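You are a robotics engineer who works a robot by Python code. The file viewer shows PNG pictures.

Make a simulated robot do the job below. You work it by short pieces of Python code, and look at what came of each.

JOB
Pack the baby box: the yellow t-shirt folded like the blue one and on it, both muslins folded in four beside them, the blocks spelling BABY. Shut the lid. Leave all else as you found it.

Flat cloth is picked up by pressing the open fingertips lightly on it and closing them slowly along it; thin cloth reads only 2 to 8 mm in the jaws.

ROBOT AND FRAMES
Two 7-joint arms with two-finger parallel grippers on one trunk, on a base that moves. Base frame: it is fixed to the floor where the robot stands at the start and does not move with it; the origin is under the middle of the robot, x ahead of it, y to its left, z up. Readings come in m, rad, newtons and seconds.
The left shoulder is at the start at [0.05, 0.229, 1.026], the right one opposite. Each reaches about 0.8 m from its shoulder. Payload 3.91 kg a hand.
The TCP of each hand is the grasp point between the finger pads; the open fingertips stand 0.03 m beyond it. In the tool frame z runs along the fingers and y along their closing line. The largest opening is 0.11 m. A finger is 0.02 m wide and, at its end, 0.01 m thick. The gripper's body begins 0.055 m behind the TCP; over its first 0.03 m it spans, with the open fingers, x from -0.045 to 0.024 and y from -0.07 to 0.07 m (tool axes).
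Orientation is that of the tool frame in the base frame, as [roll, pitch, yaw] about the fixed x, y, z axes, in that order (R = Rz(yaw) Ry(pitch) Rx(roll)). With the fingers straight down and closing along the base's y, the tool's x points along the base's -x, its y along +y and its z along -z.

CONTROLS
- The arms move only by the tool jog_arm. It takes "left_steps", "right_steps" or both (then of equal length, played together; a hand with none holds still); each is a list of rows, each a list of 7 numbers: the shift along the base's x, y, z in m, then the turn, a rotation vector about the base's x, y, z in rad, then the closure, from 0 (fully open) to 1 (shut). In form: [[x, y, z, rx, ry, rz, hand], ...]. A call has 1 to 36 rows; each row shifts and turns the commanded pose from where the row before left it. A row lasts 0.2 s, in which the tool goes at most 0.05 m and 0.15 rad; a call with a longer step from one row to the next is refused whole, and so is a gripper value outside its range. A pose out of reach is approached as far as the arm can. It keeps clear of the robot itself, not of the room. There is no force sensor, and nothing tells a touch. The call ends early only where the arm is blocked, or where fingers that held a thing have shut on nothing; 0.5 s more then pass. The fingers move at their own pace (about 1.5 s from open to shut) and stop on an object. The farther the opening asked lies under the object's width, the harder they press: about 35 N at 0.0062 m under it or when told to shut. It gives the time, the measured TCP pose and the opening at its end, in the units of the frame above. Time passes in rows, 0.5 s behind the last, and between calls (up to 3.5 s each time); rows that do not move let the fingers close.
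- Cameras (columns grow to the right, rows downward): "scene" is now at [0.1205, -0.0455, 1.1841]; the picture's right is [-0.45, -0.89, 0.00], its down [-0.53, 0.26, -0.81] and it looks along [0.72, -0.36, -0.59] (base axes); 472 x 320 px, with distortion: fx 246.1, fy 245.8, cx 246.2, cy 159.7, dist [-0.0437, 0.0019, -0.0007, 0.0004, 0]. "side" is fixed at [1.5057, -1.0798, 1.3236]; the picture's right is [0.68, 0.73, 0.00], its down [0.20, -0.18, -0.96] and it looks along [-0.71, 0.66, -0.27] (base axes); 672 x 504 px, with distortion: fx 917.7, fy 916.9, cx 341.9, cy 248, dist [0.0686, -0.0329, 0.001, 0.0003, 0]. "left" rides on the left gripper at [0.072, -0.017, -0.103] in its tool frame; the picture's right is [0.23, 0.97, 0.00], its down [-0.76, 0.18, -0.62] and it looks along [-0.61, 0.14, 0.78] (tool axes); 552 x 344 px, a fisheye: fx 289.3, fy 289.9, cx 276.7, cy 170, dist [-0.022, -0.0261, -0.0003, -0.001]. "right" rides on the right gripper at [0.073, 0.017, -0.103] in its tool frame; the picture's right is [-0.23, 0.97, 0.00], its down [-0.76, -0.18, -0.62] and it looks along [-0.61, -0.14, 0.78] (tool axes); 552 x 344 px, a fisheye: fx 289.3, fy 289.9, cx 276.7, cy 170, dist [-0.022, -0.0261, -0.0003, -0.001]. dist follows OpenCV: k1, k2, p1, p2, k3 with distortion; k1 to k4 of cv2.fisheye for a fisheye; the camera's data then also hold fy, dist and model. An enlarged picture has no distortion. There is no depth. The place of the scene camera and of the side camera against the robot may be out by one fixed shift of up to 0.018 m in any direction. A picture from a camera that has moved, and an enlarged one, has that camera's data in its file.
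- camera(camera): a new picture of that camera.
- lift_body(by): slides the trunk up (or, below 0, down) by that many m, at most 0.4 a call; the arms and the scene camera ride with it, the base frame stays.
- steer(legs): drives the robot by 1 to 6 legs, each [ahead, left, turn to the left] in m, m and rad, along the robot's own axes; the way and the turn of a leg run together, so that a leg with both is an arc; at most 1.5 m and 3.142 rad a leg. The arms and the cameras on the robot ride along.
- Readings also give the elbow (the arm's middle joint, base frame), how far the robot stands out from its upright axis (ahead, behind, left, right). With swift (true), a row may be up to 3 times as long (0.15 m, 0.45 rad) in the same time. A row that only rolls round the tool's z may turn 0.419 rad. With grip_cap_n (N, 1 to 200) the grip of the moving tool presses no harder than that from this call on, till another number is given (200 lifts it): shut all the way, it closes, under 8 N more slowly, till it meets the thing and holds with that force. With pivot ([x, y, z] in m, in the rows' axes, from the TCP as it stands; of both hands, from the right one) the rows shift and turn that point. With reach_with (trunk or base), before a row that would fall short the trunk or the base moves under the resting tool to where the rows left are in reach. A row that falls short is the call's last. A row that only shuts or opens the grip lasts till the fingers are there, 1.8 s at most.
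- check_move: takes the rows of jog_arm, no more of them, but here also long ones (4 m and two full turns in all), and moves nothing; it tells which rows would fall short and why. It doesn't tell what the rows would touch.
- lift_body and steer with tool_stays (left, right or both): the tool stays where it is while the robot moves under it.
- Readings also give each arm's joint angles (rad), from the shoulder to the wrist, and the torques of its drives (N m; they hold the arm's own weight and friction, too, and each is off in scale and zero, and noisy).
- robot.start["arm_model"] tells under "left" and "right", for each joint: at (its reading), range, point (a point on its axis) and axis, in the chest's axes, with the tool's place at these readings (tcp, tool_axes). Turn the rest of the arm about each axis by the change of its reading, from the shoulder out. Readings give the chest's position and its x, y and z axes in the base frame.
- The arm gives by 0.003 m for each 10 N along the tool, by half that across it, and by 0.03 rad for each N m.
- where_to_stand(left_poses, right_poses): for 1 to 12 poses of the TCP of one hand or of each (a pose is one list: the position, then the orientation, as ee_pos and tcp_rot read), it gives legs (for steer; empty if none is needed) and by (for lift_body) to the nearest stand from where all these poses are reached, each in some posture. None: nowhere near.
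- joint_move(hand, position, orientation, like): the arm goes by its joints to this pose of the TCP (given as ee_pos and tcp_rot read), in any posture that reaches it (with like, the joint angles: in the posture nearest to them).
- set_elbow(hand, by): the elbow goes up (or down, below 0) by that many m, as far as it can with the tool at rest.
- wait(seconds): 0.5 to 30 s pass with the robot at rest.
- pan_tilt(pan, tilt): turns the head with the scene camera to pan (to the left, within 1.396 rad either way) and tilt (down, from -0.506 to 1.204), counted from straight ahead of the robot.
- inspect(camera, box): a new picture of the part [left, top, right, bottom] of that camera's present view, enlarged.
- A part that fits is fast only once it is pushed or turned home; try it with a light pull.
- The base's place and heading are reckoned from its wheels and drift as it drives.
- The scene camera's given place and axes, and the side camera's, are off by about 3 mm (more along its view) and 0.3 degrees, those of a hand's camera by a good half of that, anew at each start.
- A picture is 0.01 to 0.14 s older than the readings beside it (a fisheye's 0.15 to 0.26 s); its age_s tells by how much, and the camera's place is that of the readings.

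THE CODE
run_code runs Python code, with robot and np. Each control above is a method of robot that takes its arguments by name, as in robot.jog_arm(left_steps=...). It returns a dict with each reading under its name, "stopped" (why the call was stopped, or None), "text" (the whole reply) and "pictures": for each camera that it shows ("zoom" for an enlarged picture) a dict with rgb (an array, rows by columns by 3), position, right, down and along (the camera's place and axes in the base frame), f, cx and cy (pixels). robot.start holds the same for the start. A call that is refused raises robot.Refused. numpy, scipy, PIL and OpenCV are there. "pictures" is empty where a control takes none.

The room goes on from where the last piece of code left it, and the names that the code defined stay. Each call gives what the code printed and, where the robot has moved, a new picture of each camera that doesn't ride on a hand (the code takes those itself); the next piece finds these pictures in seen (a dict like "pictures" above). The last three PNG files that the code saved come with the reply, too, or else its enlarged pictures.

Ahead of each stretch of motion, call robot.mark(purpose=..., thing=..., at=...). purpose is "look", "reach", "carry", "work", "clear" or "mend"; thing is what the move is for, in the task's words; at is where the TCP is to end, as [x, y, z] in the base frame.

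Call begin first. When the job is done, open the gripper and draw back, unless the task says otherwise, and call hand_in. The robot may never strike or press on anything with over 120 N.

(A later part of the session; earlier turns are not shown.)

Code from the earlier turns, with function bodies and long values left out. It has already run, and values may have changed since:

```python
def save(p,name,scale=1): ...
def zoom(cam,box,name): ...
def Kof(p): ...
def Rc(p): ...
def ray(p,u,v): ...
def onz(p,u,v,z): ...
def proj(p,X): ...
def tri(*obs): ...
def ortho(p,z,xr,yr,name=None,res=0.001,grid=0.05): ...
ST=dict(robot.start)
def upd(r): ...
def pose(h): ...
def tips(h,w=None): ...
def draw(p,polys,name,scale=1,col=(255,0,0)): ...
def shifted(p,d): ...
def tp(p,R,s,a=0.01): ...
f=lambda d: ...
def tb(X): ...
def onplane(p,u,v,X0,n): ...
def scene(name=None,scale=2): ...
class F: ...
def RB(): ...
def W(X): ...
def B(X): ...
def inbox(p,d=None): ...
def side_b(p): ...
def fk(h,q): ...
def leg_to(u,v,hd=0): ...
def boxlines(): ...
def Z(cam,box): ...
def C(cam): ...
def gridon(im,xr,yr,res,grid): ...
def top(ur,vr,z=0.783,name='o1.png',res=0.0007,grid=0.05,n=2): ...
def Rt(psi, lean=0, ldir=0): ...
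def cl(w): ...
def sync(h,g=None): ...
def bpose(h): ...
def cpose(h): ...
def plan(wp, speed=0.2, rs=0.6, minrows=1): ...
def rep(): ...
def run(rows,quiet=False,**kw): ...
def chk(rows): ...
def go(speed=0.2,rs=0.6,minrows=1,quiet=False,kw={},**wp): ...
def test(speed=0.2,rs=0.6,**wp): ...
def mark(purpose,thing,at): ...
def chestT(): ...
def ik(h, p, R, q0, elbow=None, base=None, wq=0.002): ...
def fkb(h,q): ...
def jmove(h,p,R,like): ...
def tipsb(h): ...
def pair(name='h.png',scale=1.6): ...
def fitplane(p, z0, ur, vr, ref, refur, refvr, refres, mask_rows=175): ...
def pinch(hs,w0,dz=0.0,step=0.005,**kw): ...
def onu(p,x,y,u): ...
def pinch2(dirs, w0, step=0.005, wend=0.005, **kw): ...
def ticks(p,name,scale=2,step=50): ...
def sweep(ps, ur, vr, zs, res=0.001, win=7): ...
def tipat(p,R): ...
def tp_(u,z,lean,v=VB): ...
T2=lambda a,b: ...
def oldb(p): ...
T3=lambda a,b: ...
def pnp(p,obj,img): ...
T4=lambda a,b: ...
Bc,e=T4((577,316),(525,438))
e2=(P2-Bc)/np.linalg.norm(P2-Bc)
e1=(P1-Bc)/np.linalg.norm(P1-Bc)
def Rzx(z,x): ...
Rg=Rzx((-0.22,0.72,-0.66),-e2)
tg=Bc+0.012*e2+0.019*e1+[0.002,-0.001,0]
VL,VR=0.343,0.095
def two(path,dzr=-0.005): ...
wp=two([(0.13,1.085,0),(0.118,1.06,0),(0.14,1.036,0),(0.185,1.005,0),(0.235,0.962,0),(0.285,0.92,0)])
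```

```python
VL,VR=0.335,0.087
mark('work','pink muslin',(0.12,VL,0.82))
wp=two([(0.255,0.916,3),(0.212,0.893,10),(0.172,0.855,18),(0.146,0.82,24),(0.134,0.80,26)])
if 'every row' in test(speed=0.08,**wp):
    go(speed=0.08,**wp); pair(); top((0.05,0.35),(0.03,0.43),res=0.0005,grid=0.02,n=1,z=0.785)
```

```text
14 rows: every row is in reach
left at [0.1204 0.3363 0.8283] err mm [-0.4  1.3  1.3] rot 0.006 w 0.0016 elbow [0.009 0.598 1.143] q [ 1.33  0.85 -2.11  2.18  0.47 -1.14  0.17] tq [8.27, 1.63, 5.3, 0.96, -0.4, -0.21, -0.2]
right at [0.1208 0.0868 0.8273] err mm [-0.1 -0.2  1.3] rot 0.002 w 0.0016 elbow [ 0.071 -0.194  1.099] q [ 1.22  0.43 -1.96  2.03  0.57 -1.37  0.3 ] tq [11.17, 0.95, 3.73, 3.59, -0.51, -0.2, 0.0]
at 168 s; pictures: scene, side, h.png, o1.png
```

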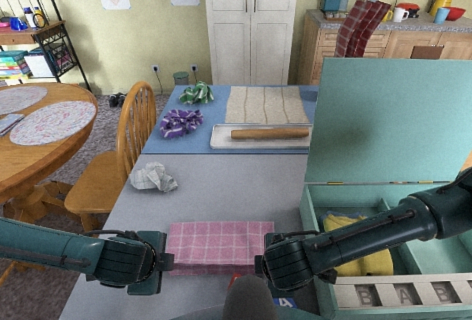

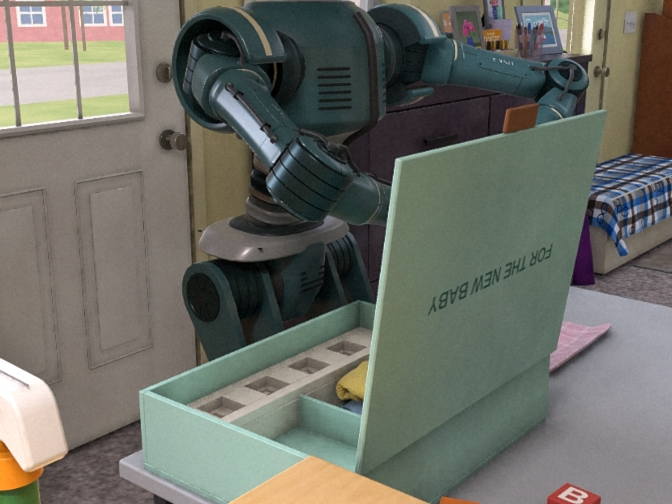

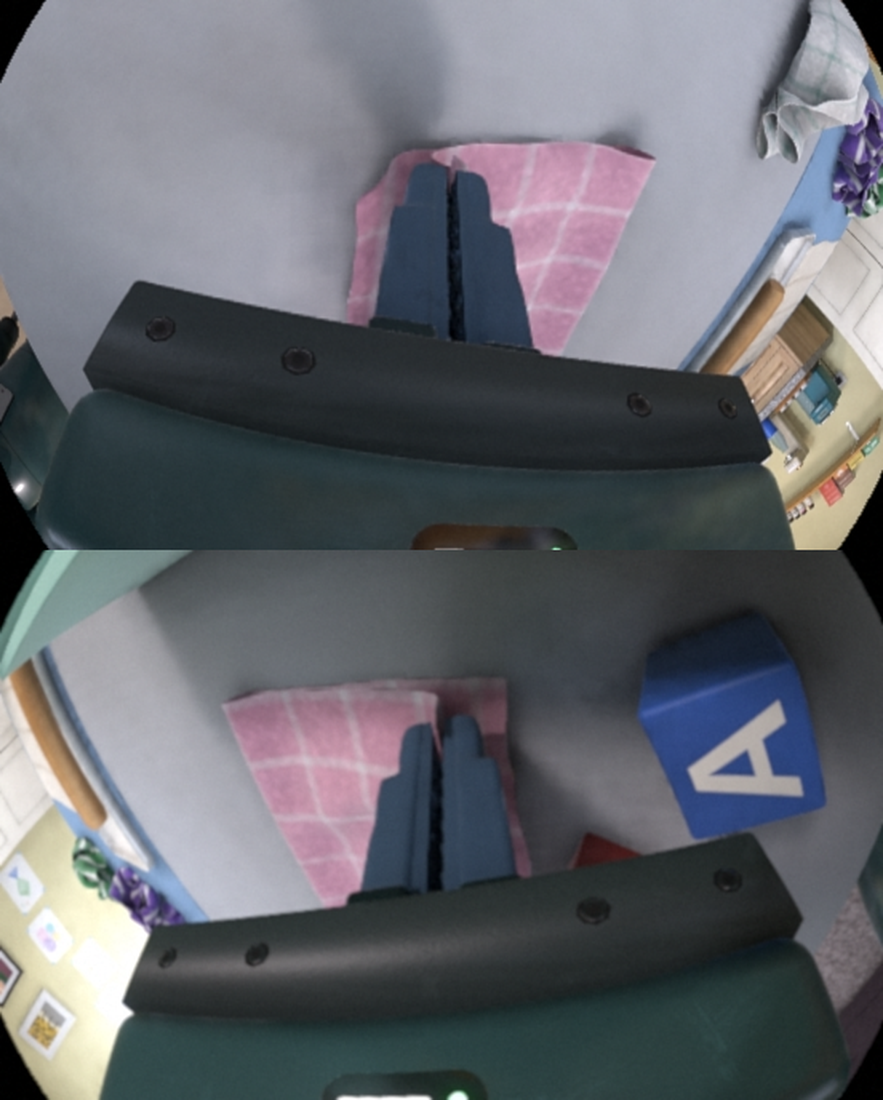

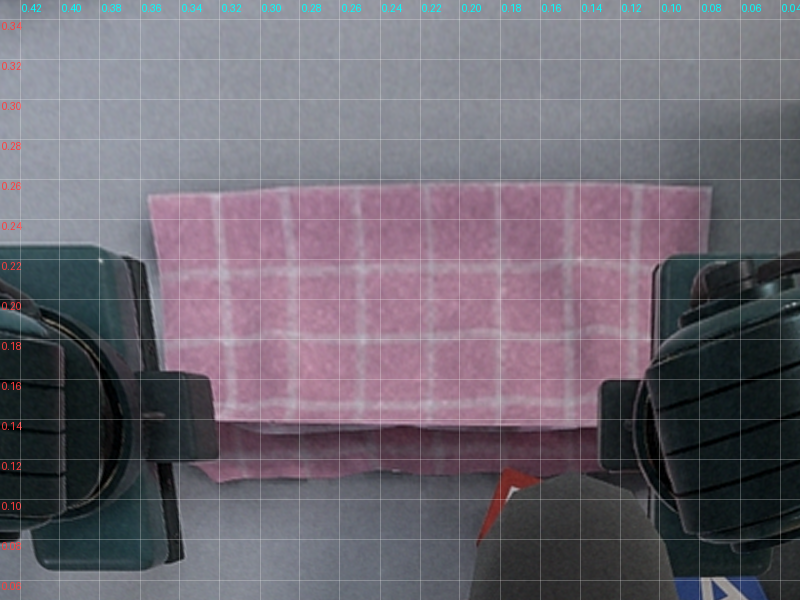

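```python
go(speed=0.04,quiet=True,**two([(0.131,0.791,22)]))
mark('clear','pink muslin',(0.12,VL,0.90))
wp=two([(0.126,0.7905,17),(0.120,0.7895,12),(0.110,0.789,10),(0.110,0.83,6)])
for h in wp:
    wp[h]=[w+(g,) for w,g in zip(wp[h],[cl(0.013),cl(0.02),cl(0.02),cl(0.03)])]
rows=plan(wp,speed=[0.02,0.02,0.03,0.1])
for h in rows: rows[h][0,6]=min(rows[h][0,6],cl(0.013)); rows[h][1:,6]=np.minimum(rows[h][1:,6],cl(0.02))
run(rows,quiet=True)
mark('reach','pink muslin',(0.185,0.214,0.86))
go(left=[((0.13,0.38,0.93),Rt(95)),((0.17,0.47,0.98),Rt(110))],right=[((0.13,0.11,0.91),Rt(245),cl(0.04)),((0.17,0.17,0.90),Rt(195))],speed=0.18,rs=0.8)
pair(); top((0.05,0.35),(0.03,0.43),res=0.0005,grid=0.02,n=1,z=0.785);
```

```text
left at [0.1694 0.4718 0.981 ] err mm [-0.6  1.8  1. ] rot 0.003 w 0.03 elbow [-0.063  0.654  1.23 ] q [ 1.79  1.17 -1.96  1.92  1.59 -1.37 -0.49] tq [7.84, -1.59, 6.39, -1.72, -0.1, 0.12, -0.07]
right at [0.1704 0.1698 0.9014] err mm [ 0.4 -0.2  1.4] rot 0.007 w 0.0402 elbow [ 0.097 -0.119  1.119] q [ 1.28  0.18 -1.59  1.56  1.29 -1.5   1.13] tq [14.51, -0.33, 5.14, 2.79, -0.02, 0.02, 0.12]
at 173 s; pictures: scene, side, h.png, o1.png
```

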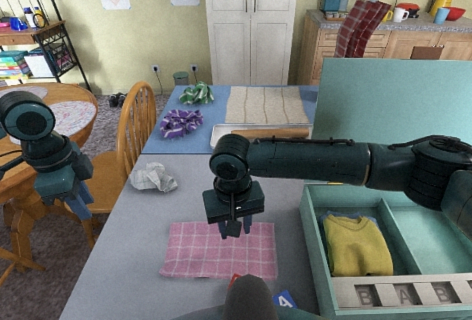

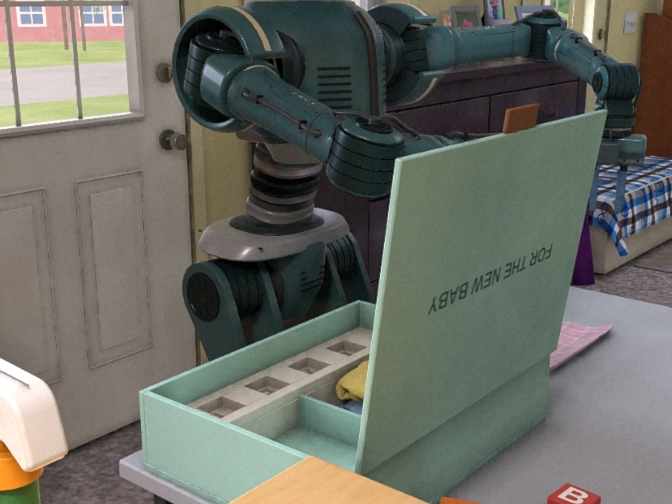

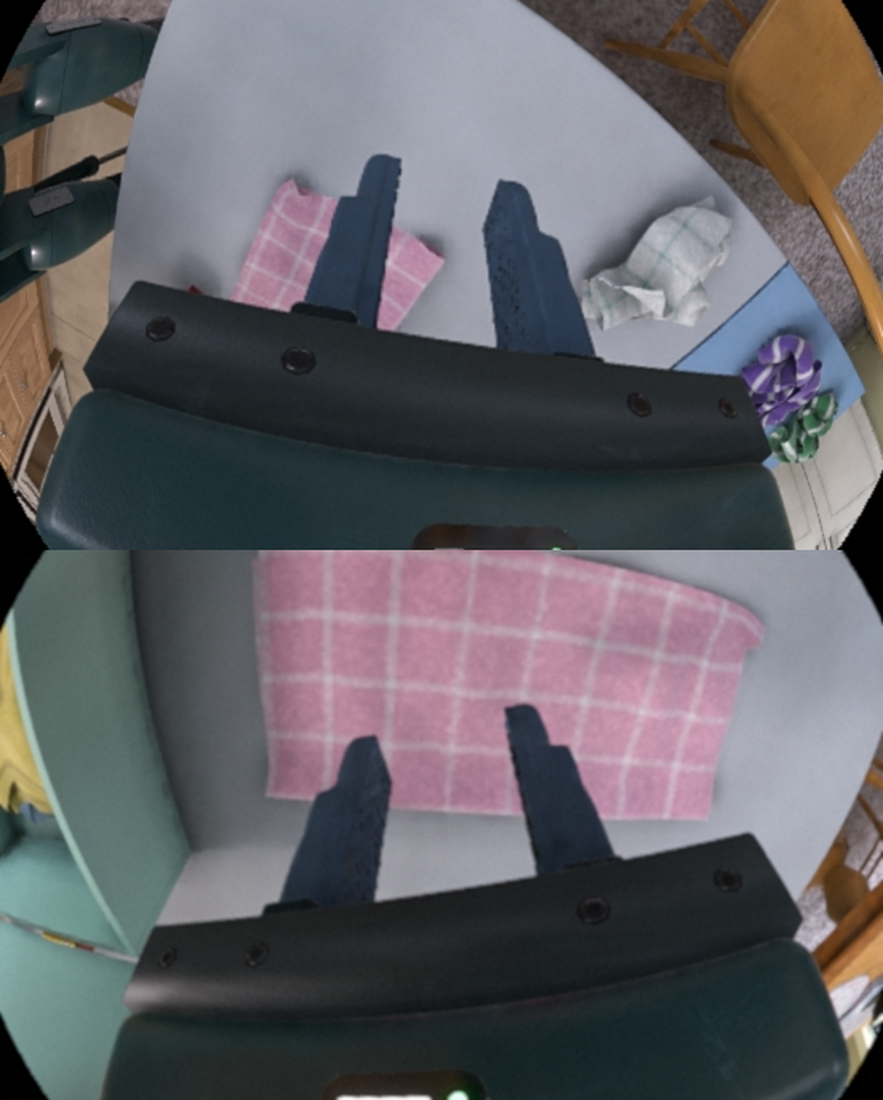

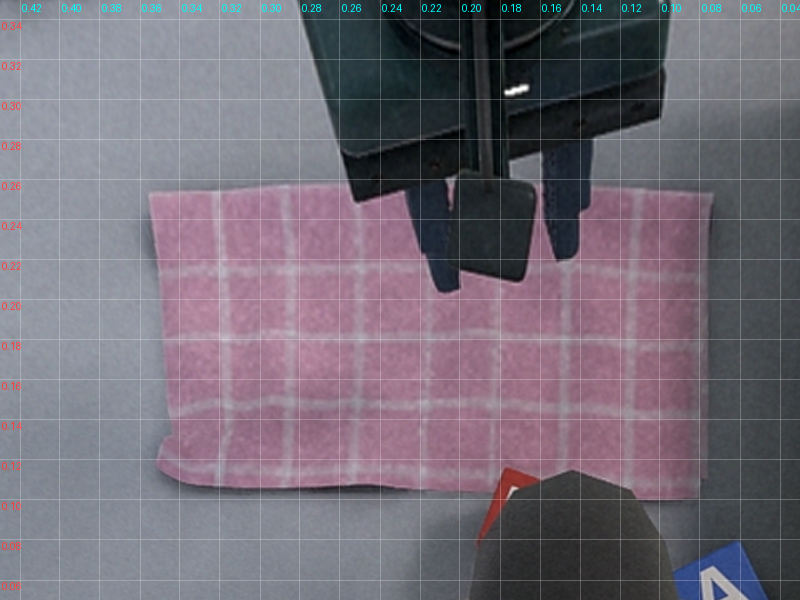

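```python
h=C('right'); pts=[onz(h,x/1.6,(y-550)/1.6,0.784).round(4) for x,y in[(266,797),(710,818),(450,750),(466,628),(262,620),(745,660)]]; print(pts)
```

```text
[array([0.256 , 0.0618, 0.784 ]), array([0.2619, 0.3557, 0.784 ]), array([0.2214, 0.1742, 0.784 ]), array([0.1524, 0.1793, 0.784 ]), array([0.1456, 0.0772, 0.784 ]), array([0.1476, 0.3406, 0.784 ])]
at 173 s; pictures: none, as the robot has not moved
```

```python
mark('reach','pink muslin',(0.181,0.2095,0.811))
go(right=[((0.18,0.205,0.855),Rt(181)),((0.181,0.2095,0.826),Rt(180)),((0.181,0.2095,0.8105),)],speed=[0.12,0.08,0.04])
a=C('right')
mark('work','pink muslin',(0.195,0.2095,0.97))
run({'right':np.array([[0,0,-0.00005,0,0,0,cl(w)] for w in(0.035,0.03,0.025,0.02,0.015,0.011,0,0)])})
b=C('right')
go(right=[((0.185,0.2095,0.835),),((0.193,0.2095,0.875),)],speed=0.07)
c=C('right'); save({'rgb':np.concatenate([a['rgb'],b['rgb'],c['rgb']],0)},'h.png',1.4); save(Z('scene',[150,190,300,300]),'z1.png',2)
```

```text
left at [0.1698 0.4713 0.9812] err mm [-0.2  1.3  1.2] rot 0.002 w 0.03 elbow [-0.063  0.654  1.23 ] q [ 1.8   1.17 -1.96  1.92  1.6  -1.37 -0.49] tq [8.28, -1.72, 6.47, -1.73, -0.19, 0.06, -0.09]
right at [0.1812 0.2094 0.8129] err mm [ 0.2 -0.1  2.4] rot 0.007 w 0.0402 elbow [ 0.082 -0.065  1.075] q [ 1.14  0.01 -1.66  1.23  1.18 -1.36  1.28] tq [12.9, -2.31, 3.86, 2.38, 0.04, -0.02, 0.06]
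left at [0.1697 0.4713 0.9811] err mm [-0.3  1.3  1.1] rot 0.003 w 0.03 elbow [-0.063  0.654  1.23 ] q [ 1.8   1.17 -1.96  1.92  1.6  -1.37 -0.49] tq [8.04, -1.86, 6.57, -1.01, -0.08, -0.04, -0.23]
right at [0.1815 0.2096 0.8128] err mm [0.5 0.1 2.7] rot 0.006 w 0.0019 elbow [ 0.082 -0.066  1.074] q [ 1.14  0.01 -1.66  1.24  1.18 -1.35  1.28] tq [13.17, -1.38, 3.72, 2.35, 0.01, -0.36, 0.15]
left at [0.1698 0.4713 0.9811] err mm [-0.2  1.3  1.1] rot 0.003 w 0.03 elbow [-0.063  0.654  1.23 ] q [ 1.8   1.17 -1.96  1.92  1.6  -1.37 -0.49] tq [7.4, -1.99, 6.78, -1.29, -0.16, -0.05, -0.18]
right at [0.1929 0.2089 0.8766] err mm [-0.1 -0.6  1.6] rot 0.005 w 0.0019 elbow [ 0.094 -0.074  1.102] q [ 1.23  0.04 -1.57  1.31  1.24 -1.47  1.29] tq [14.97, -1.54, 5.1, 2.5, 0.08, -0.12, 0.08]
at 184 s; pictures: scene, side, h.png, z1.png
```

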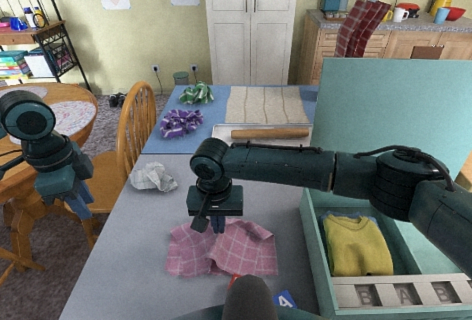

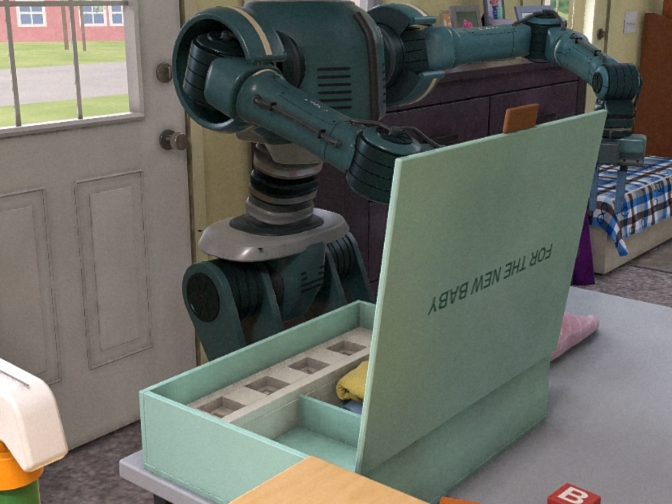

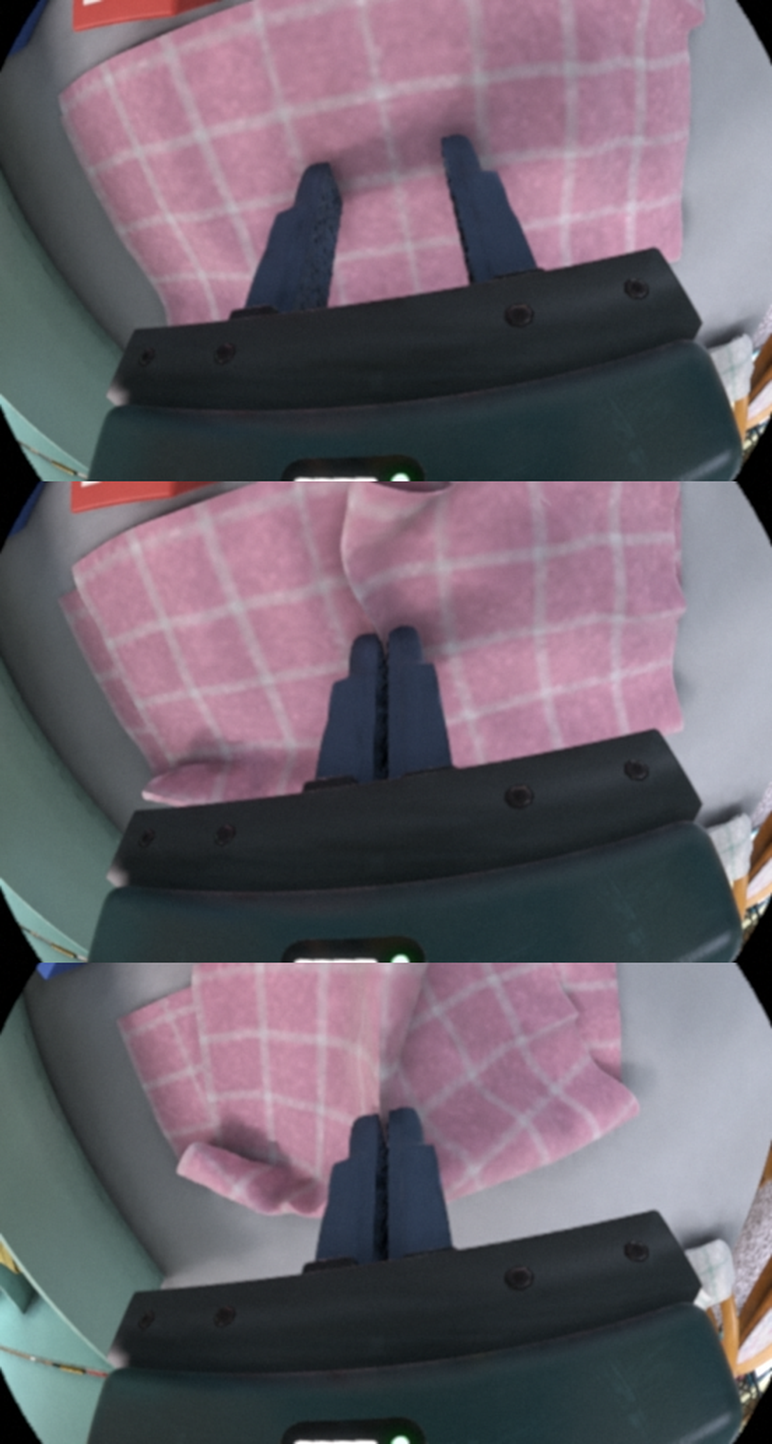

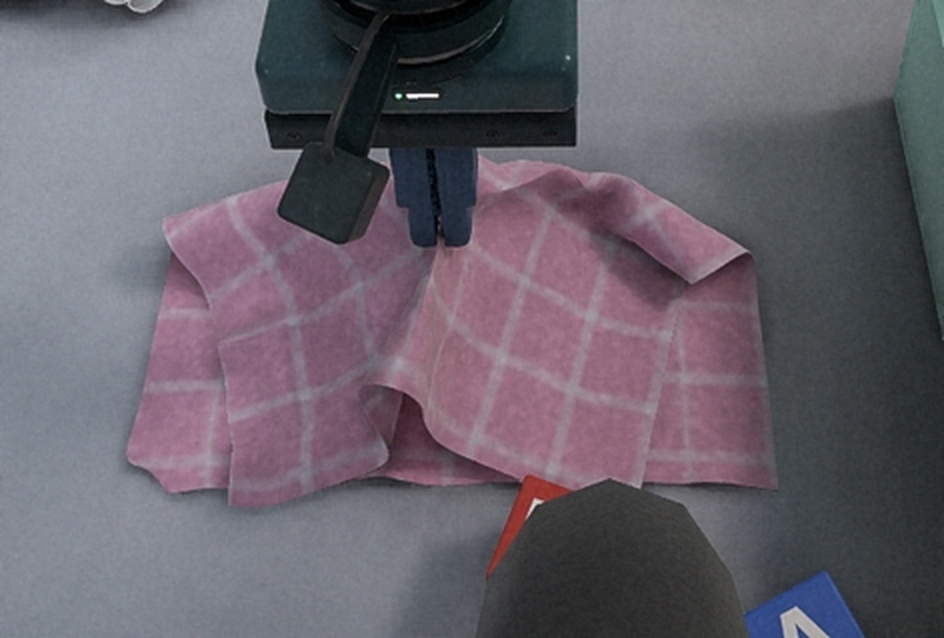

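```python
mark('mend','pink muslin',(0.181,0.2095,0.812))
go(right=[((0.187,0.2095,0.84),),((0.181,0.2095,0.8115),)],speed=0.06,quiet=True)
s1=Z('scene',[150,190,300,300])
run({'right':np.array([[0,0,0.00003,0,0,0,cl(w)] for w in(0.013,0.02,0.027,0.034,0.041,0.048,0.055)])},quiet=True)
go(right=[((0.181,0.2095,0.84),),((0.175,0.15,0.90),Rt(185))],speed=0.12)
save(s1,'z1.png',2); top((0.05,0.35),(0.03,0.43),res=0.0005,grid=0.02,n=1,z=0.785); save(C('right'),'h.png',2)
```

```text
left at [0.1698 0.4717 0.9808] err mm [-0.2  1.7  0.8] rot 0.003 w 0.03 elbow [-0.063  0.654  1.229] q [ 1.8   1.17 -1.96  1.92  1.6  -1.37 -0.49] tq [7.59, -1.92, 6.47, -2.08, -0.16, -0.04, -0.23]
right at [0.1757 0.1498 0.9013] err mm [ 0.7 -0.2  1.3] rot 0.003 w 0.0549 elbow [ 0.093 -0.139  1.116] q [ 1.27  0.25 -1.57  1.6   1.28 -1.51  1.27] tq [14.01, -0.91, 5.09, 2.4, 0.04, -0.13, 0.04]
at 190 s; pictures: scene, side, z1.png, o1.png, h.png
```

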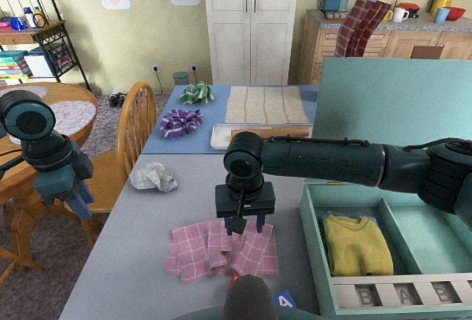

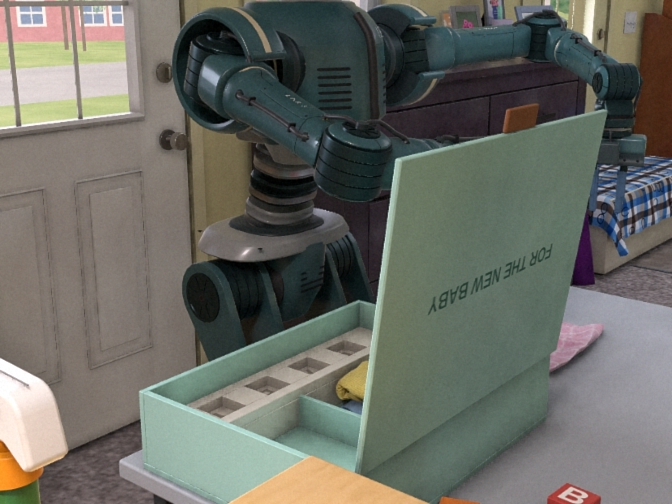

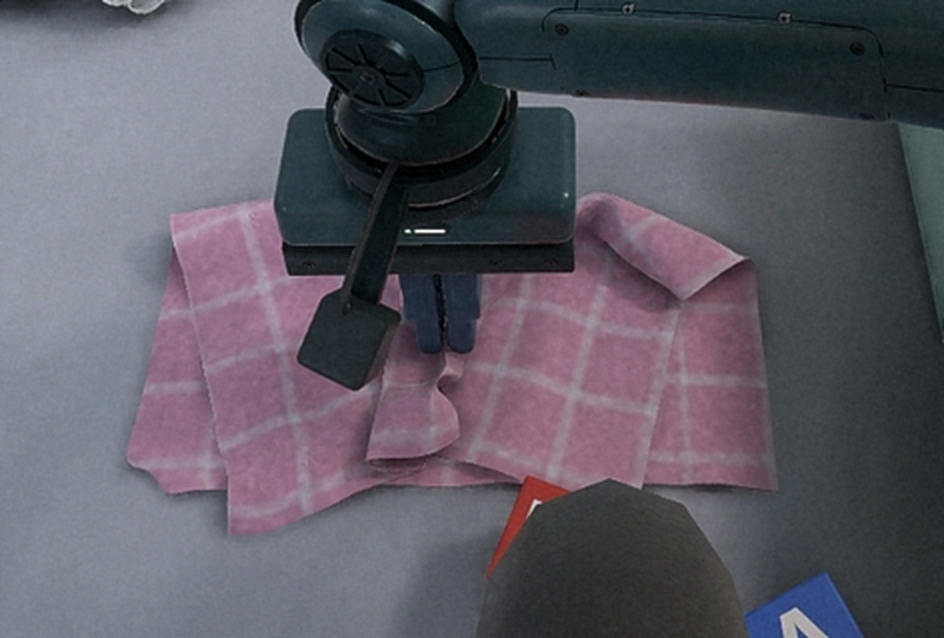

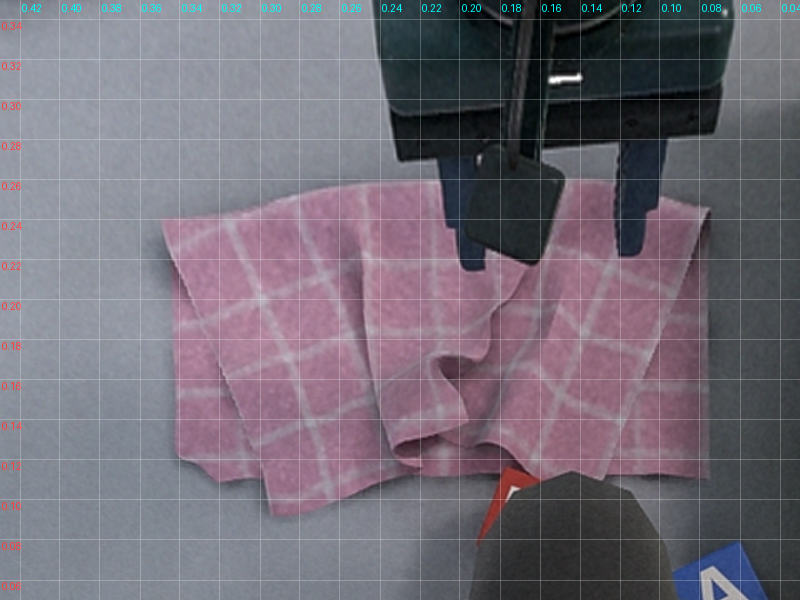

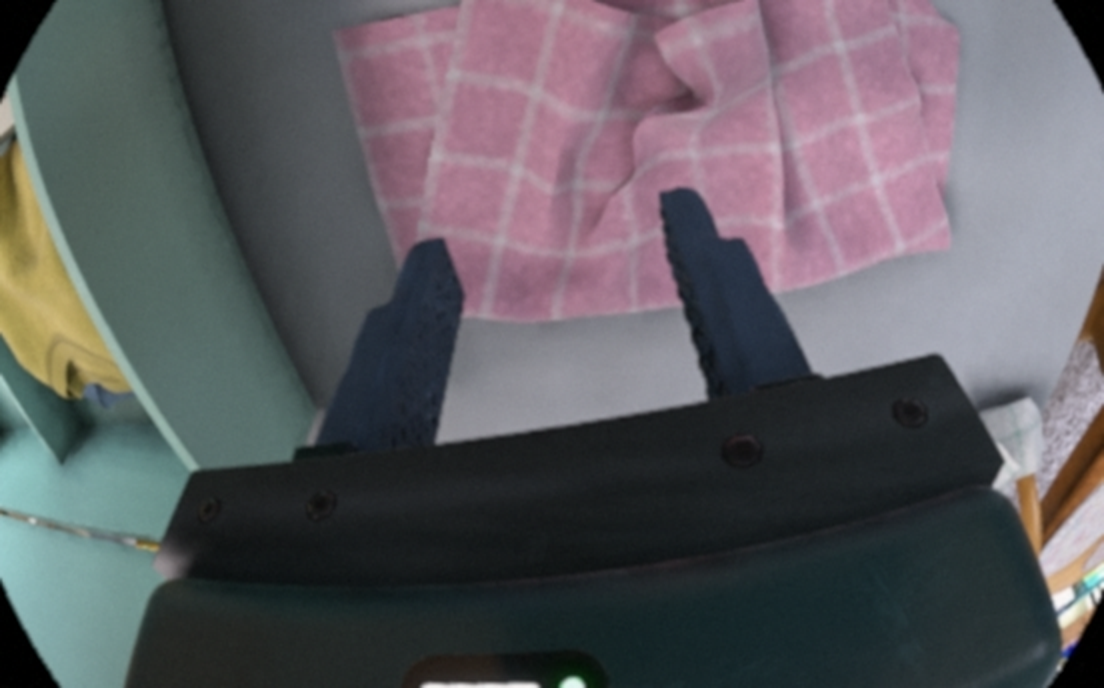

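```python
mark('mend','pink muslin',(0.131,0.338,0.811))
wp=dict(left=[((0.13,0.35,0.89),Rt(97),1.0),((0.116,0.288,0.835),Rt(90)),((0.116,0.288,0.8115),)],right=[((0.14,0.138,0.87),Rt(178),1.0),((0.130,0.134,0.835),Rt(175)),((0.130,0.134,0.8115),)])
wp2=dict(left=[((0.131,0.338,0.8115),Rt(71))],right=[((0.131,0.099,0.8115),Rt(195))])
if 'every row' in test(**{h:wp[h]+wp2[h] for h in wp}):
    go(speed=[0.18,0.12,0.045],**wp); a,b=pair('h0.png')
    go(speed=0.035,**wp2); pair(); save(Z('scene',[150,190,300,300]),'z1.png',2)
```

```text
10 rows: every row is in reach
left at [0.1158 0.2889 0.8128] err mm [-0.2  0.9  1.3] rot 0.004 w 0.0 elbow [0.06  0.54  1.158] q [ 1.43  0.61 -2.1   1.91  1.22 -1.05 -0.14] tq [9.78, 0.85, 5.24, 0.03, -0.02, -0.05, -0.23]
right at [0.1303 0.1338 0.8128] err mm [ 0.3 -0.2  1.3] rot 0.006 w 0.0 elbow [ 0.071 -0.153  1.069] q [ 1.11  0.3  -1.68  1.65  1.1  -1.38  1.51] tq [11.97, -1.03, 4.75, 2.76, 0.06, -0.02, 0.08]
left at [0.1304 0.3394 0.8126] err mm [-0.6  1.4  1.1] rot 0.003 w 0.0 elbow [0.039 0.571 1.172] q [ 1.48  0.73 -2.15  1.89  1.26 -0.99 -0.63] tq [9.09, 1.25, 4.88, -0.06, -0.24, -0.25, -0.15]
right at [0.132  0.0988 0.8128] err mm [ 1.  -0.2  1.3] rot 0.004 w 0.0 elbow [ 0.067 -0.183  1.081] q [ 1.14  0.39 -1.72  1.72  1.12 -1.34  1.14] tq [12.39, 0.4, 3.78, 2.39, 0.05, -0.29, 0.1]
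at 195 s; pictures: scene, side, h0.png, h.png, z1.png
```

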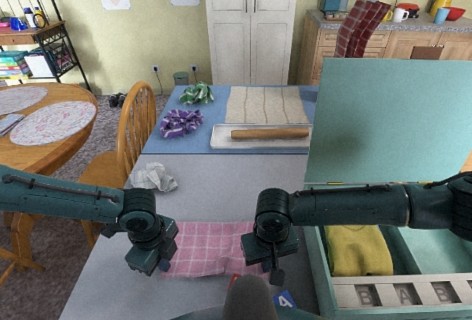

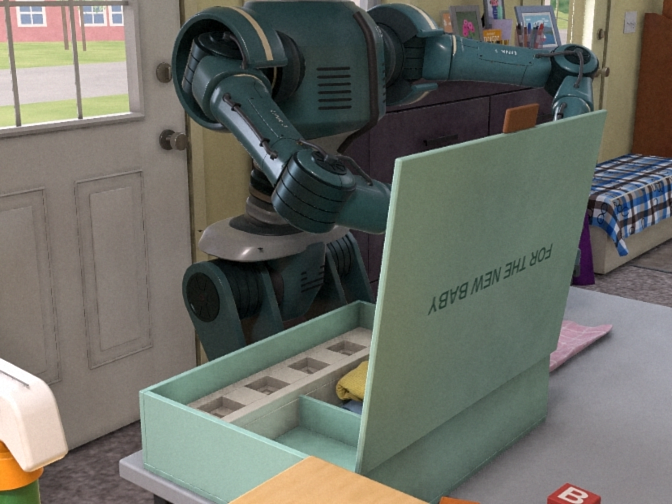

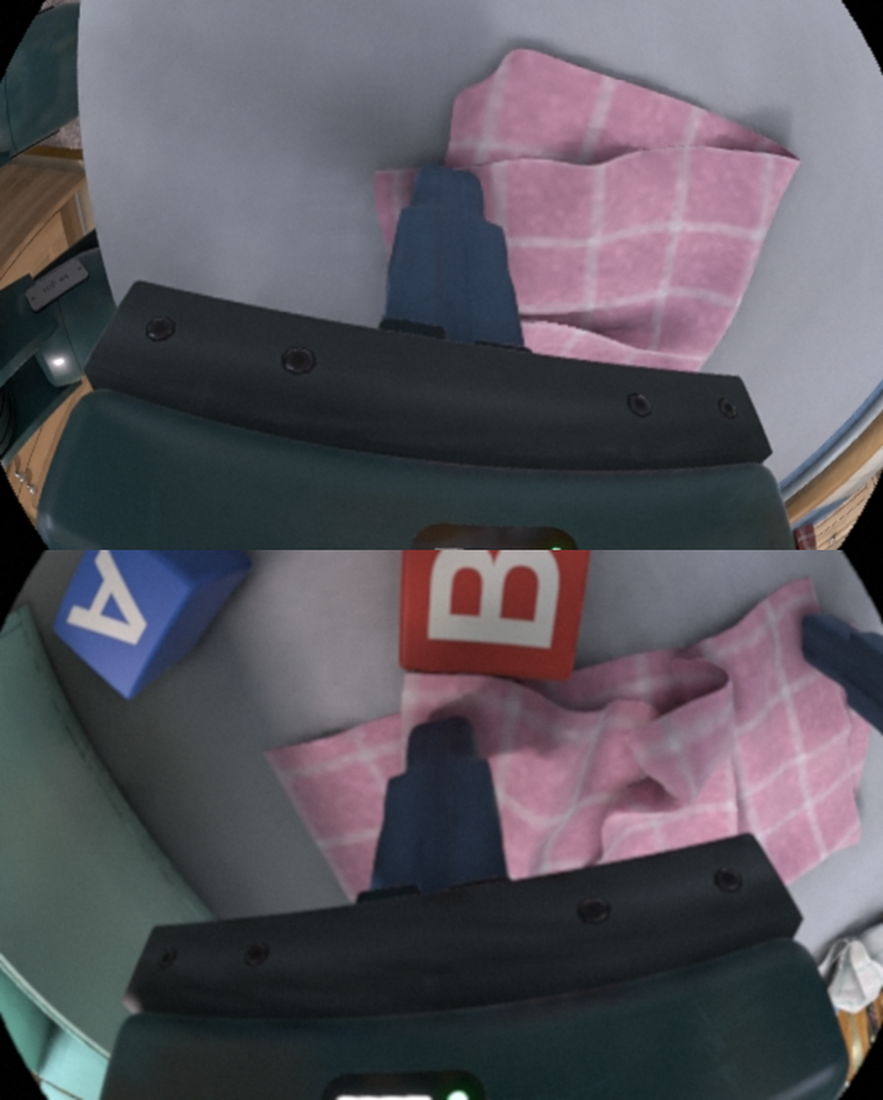

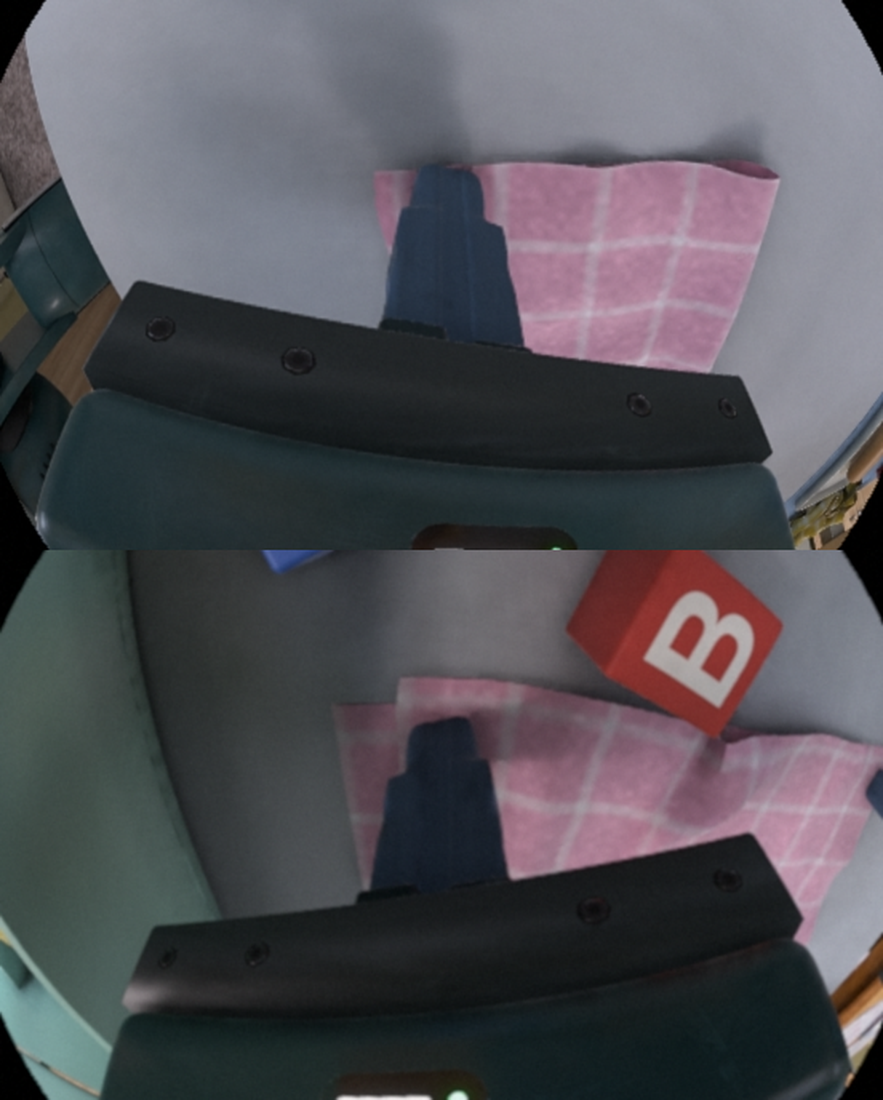

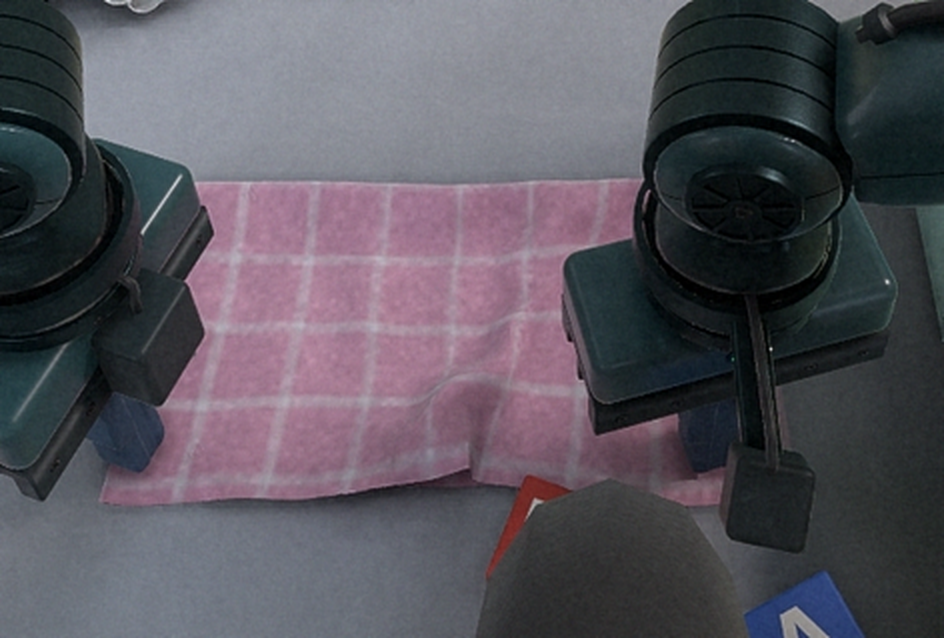

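```python
go(left=[((0.136,0.337,0.8115),)],right=[((0.137,0.0915,0.8115),)],speed=0.02,quiet=True)
Rn=Rt(180,3,270); Rf=Rt(0,3,270)
mark('reach','pink muslin',(0.127,0.0935,0.811))
wp=dict(left=[((0.14,0.337,0.85),),((0.22,0.27,0.88),Rt(35),cl(0.028)),((0.246,0.15,0.872),Rt(5)),((0.246,0.095,0.845),Rf)],
        right=[((0.135,0.092,0.85),),((0.122,0.092,0.855),Rt(186),cl(0.028)),((0.122,0.092,0.85),Rn),((0.124,0.092,0.845),Rn)])
wp2=dict(left=[((0.243,0.092,0.811),),((0.243,0.21,0.92),Rt(0)),((0.243,0.335,0.825),Rt(0,15,90))],right=[((0.127,0.092,0.811),),((0.127,0.21,0.92),Rt(180)),((0.127,0.335,0.825),Rt(180,15,90))])
test(**{h:wp[h]+wp2[h] for h in wp})
```

```text
24 rows: right hand would fall short: row 24 (row 24: joint 2 at its end (1 is at the shoulder); short by 0.045 m and 0.052 rad; no clear posture reaches the last pose from here; it does with the base 0.071 m ahead and 0.071 to the left; with reach_with the robot looks for a place from which the rows are in reach)
at 196 s; pictures: scene, side
```

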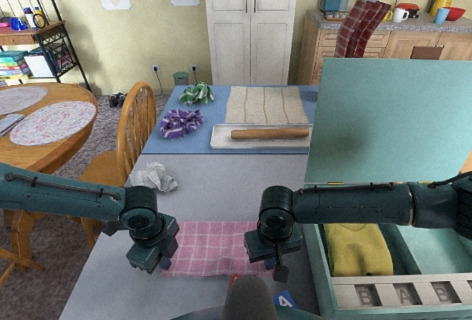

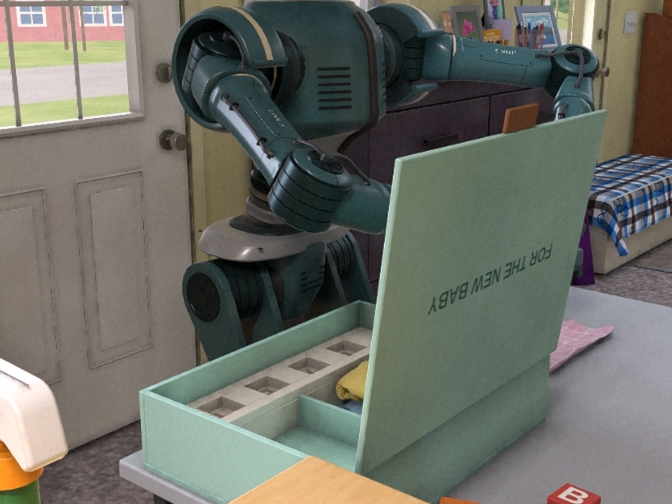

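```python
def tw(path):
    return dict(left=[(tipat((0.243,v,z),Rt(0,l,270)),Rt(0,l,270),g) for v,z,l,g in path],right=[(tipat((0.127,v,z),Rt(180,l,270)),Rt(180,l,270),g) for v,z,l,g in path])
wp2=tw([(0.092,0.781,3,None),(0.21,0.88,0,1.),(0.315,0.795,0,1.),(0.365,0.795,14,cl(0.025)),(0.365,0.85,14,None)])
test(**{h:wp[h]+wp2[h] for h in wp})
```

```text
27 rows: every row is in reach
at 196 s; pictures: scene, side
```

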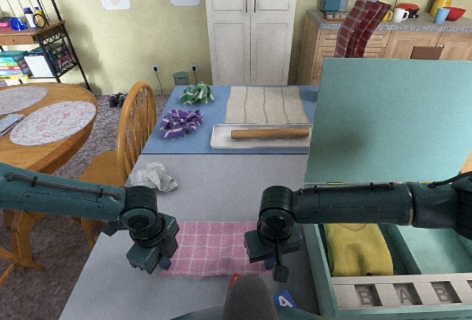

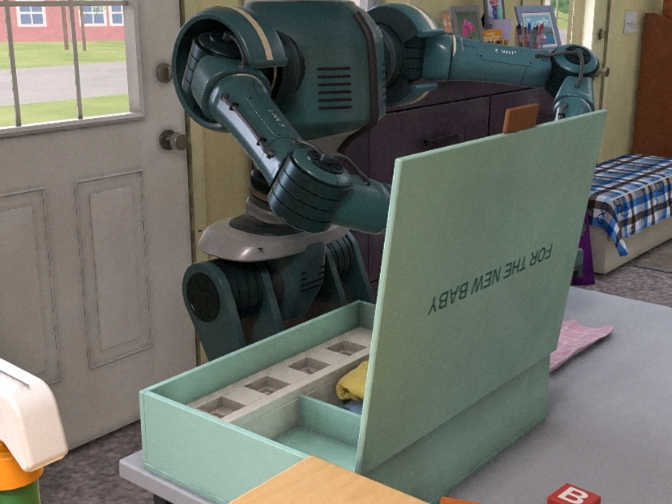

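```python
go(speed=[0.1,0.18,0.16,0.08],rs=0.8,**wp)
a,b=pair()
def foot(u,v,psi,w,z=0.782):
    R=Rt(psi); return [[np.array([u,v,z])+R@np.array([x,s*(w/2+y),0]) for x,y in[(-.01,0),(.01,0),(.01,.01),(-.01,.01),(-.01,0)]] for s in(-1,1)]
a=Z('left',[170,10,380,200]); b=Z('right',[170,10,380,200])
draw(a,foot(0.243,0.0935,0,0.028),'z1.png',1.5); draw(b,foot(0.127,0.0935,180,0.028),'z2.png',1.5)
```

```text
left at [0.2461 0.0965 0.8456] err mm [0.1 1.5 0.6] rot 0.001 w 0.0276 elbow [0.101 0.325 1.149] q [ 1.4  -0.11 -1.95  0.98  1.61 -1.22 -2.04] tq [12.55, -2.01, 5.55, -2.06, -0.11, -0.05, -0.21]
right at [0.1249 0.0916 0.8459] err mm [ 0.9 -0.4  0.9] rot 0.004 w 0.0283 elbow [ 0.06  -0.207  1.09 ] q [ 1.16  0.48 -1.65  1.84  1.14 -1.36  1.41] tq [13.2, 0.8, 5.22, 3.3, 0.11, -0.02, 0.12]
at 199 s; pictures: scene, side, h.png, z1.png, z2.png
```

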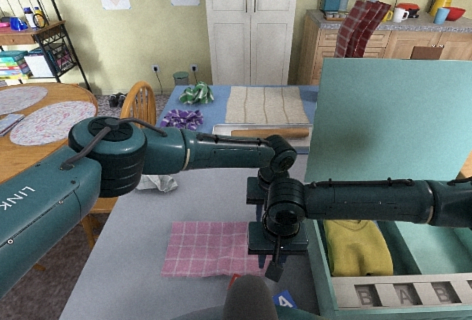

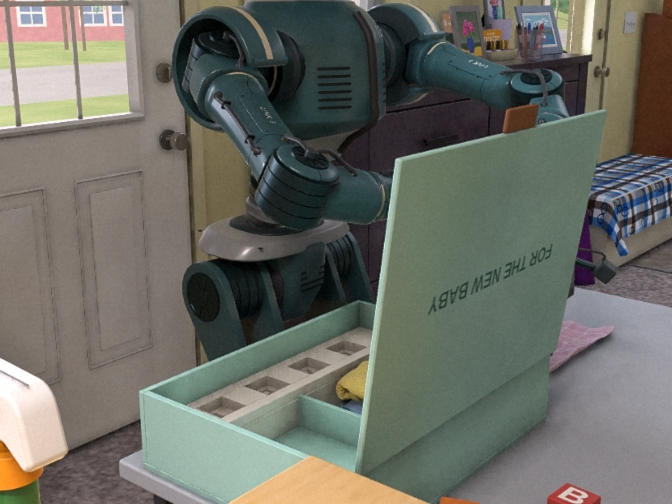

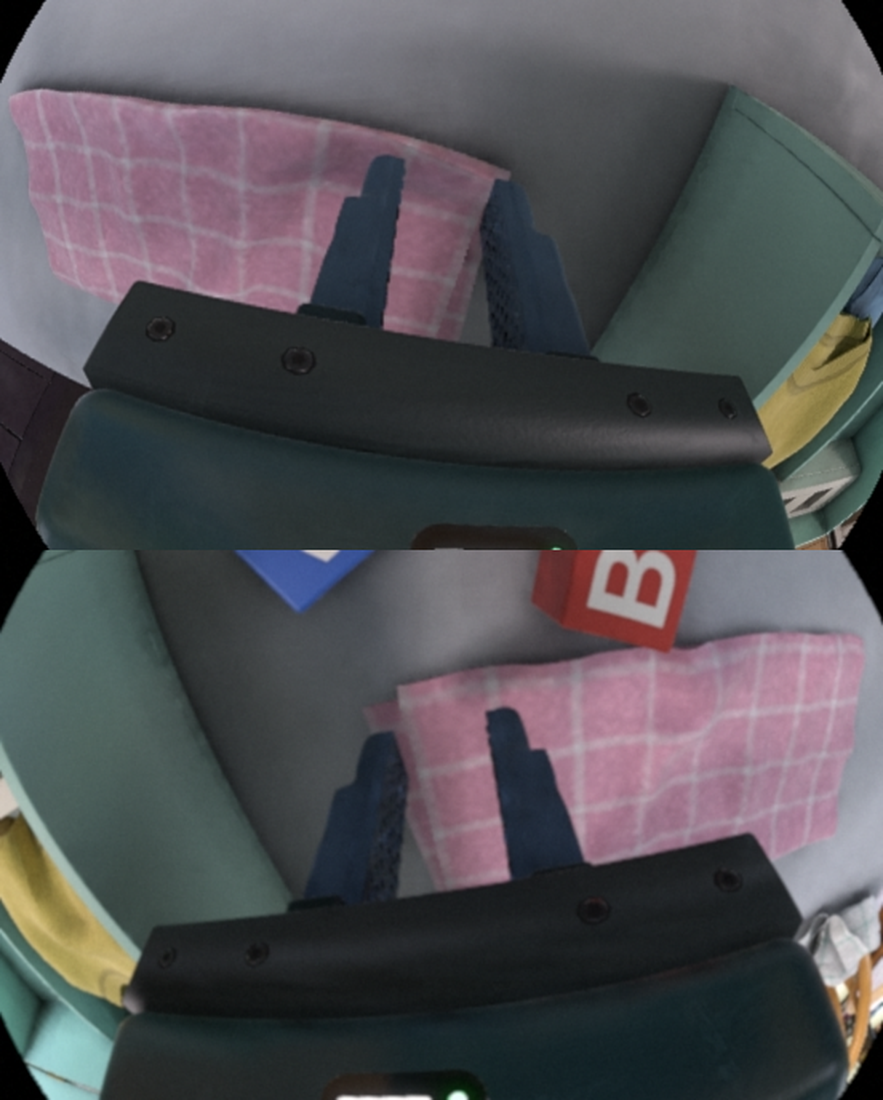

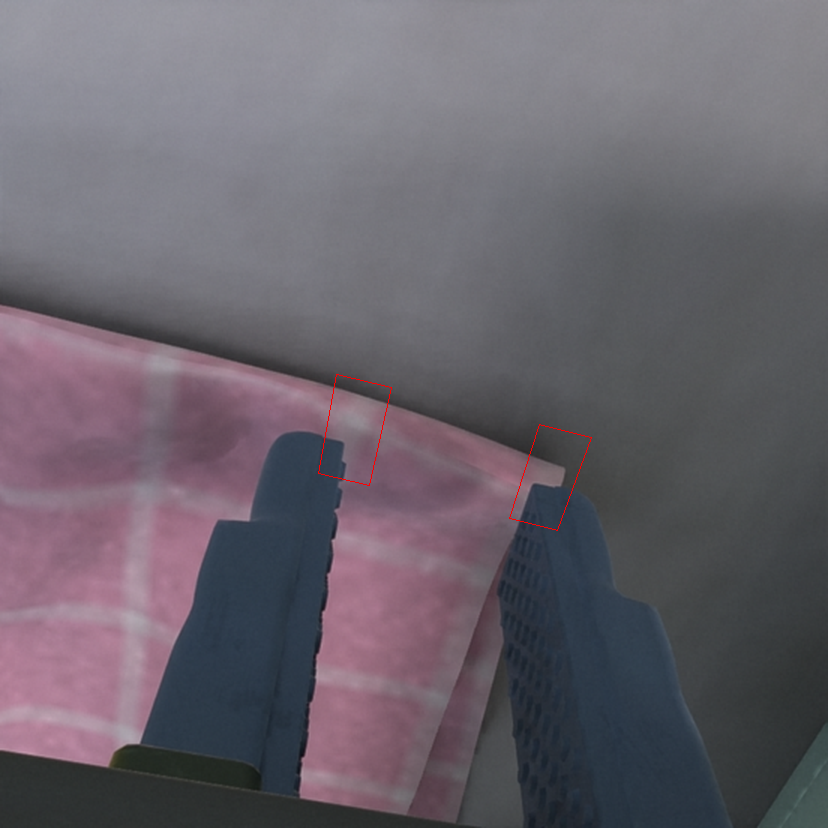

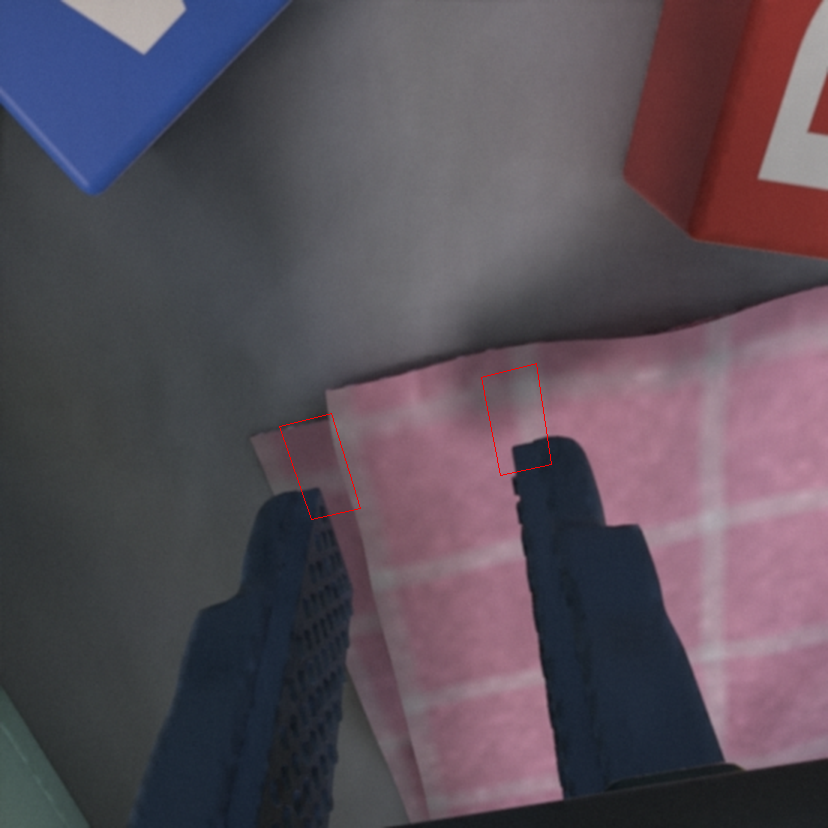

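```python
wp=dict(left=[(tipat((0.239,0.0905,0.795),Rf),),(tipat((0.239,0.0905,0.7803),Rf),)],right=[(tipat((0.128,0.0865,0.795),Rn),),(tipat((0.128,0.0865,0.7803),Rn),)])
if 'every row' in test(**wp):
    go(speed=0.04,**wp); a0,b0=Z('left',[190,50,360,190]),Z('right',[190,50,360,190])
    mark('work','pink muslin',(0.128,0.315,0.825))
    pinch2({'left':(0,1,0),'right':(0,1,0)},0.028,step=0.004,wend=0.003)
    a,b=Z('left',[190,50,360,190]),Z('right',[190,50,360,190])
    save({'rgb':np.concatenate([np.concatenate([a0['rgb'],b0['rgb']],1),np.concatenate([a['rgb'],b['rgb']],1)],0)},'h.png',1.1)
```

```text
1 rows: every row is in reach
left at [0.2388 0.0908 0.8129] err mm [-0.2  1.9  2.6] rot 0.003 w 0.0274 elbow [0.096 0.312 1.13 ] q [ 1.35 -0.15 -2.    0.91  1.61 -1.17 -2.04] tq [10.14, -2.57, 4.14, -1.74, -0.01, 0.0, -0.14]
right at [0.1283 0.0845 0.8129] err mm [ 0.3 -0.4  2.6] rot 0.005 w 0.0283 elbow [ 0.055 -0.207  1.076] q [ 1.1   0.48 -1.68  1.77  1.09 -1.31  1.37] tq [10.77, 0.22, 3.29, 2.44, -0.06, 0.25, 0.05]
left at [0.2384 0.1021 0.8125] err mm [-0.6  0.7  2.2] rot 0.005 w 0.0022 elbow [0.098 0.323 1.132] q [ 1.35 -0.11 -2.    0.95  1.6  -1.17 -2.04] tq [10.86, 0.15, 3.56, -2.71, -0.41, -0.18, -0.25]
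right at [0.1287 0.097  0.8121] err mm [ 0.7 -0.5  1.8] rot 0.010 w 0.0 elbow [ 0.059 -0.195  1.076] q [ 1.11  0.44 -1.69  1.75  1.1  -1.31  1.39] tq [10.83, -0.93, 3.85, 3.67, 0.08, 0.09, 0.1]
at 202 s; pictures: scene, side, h.png
```

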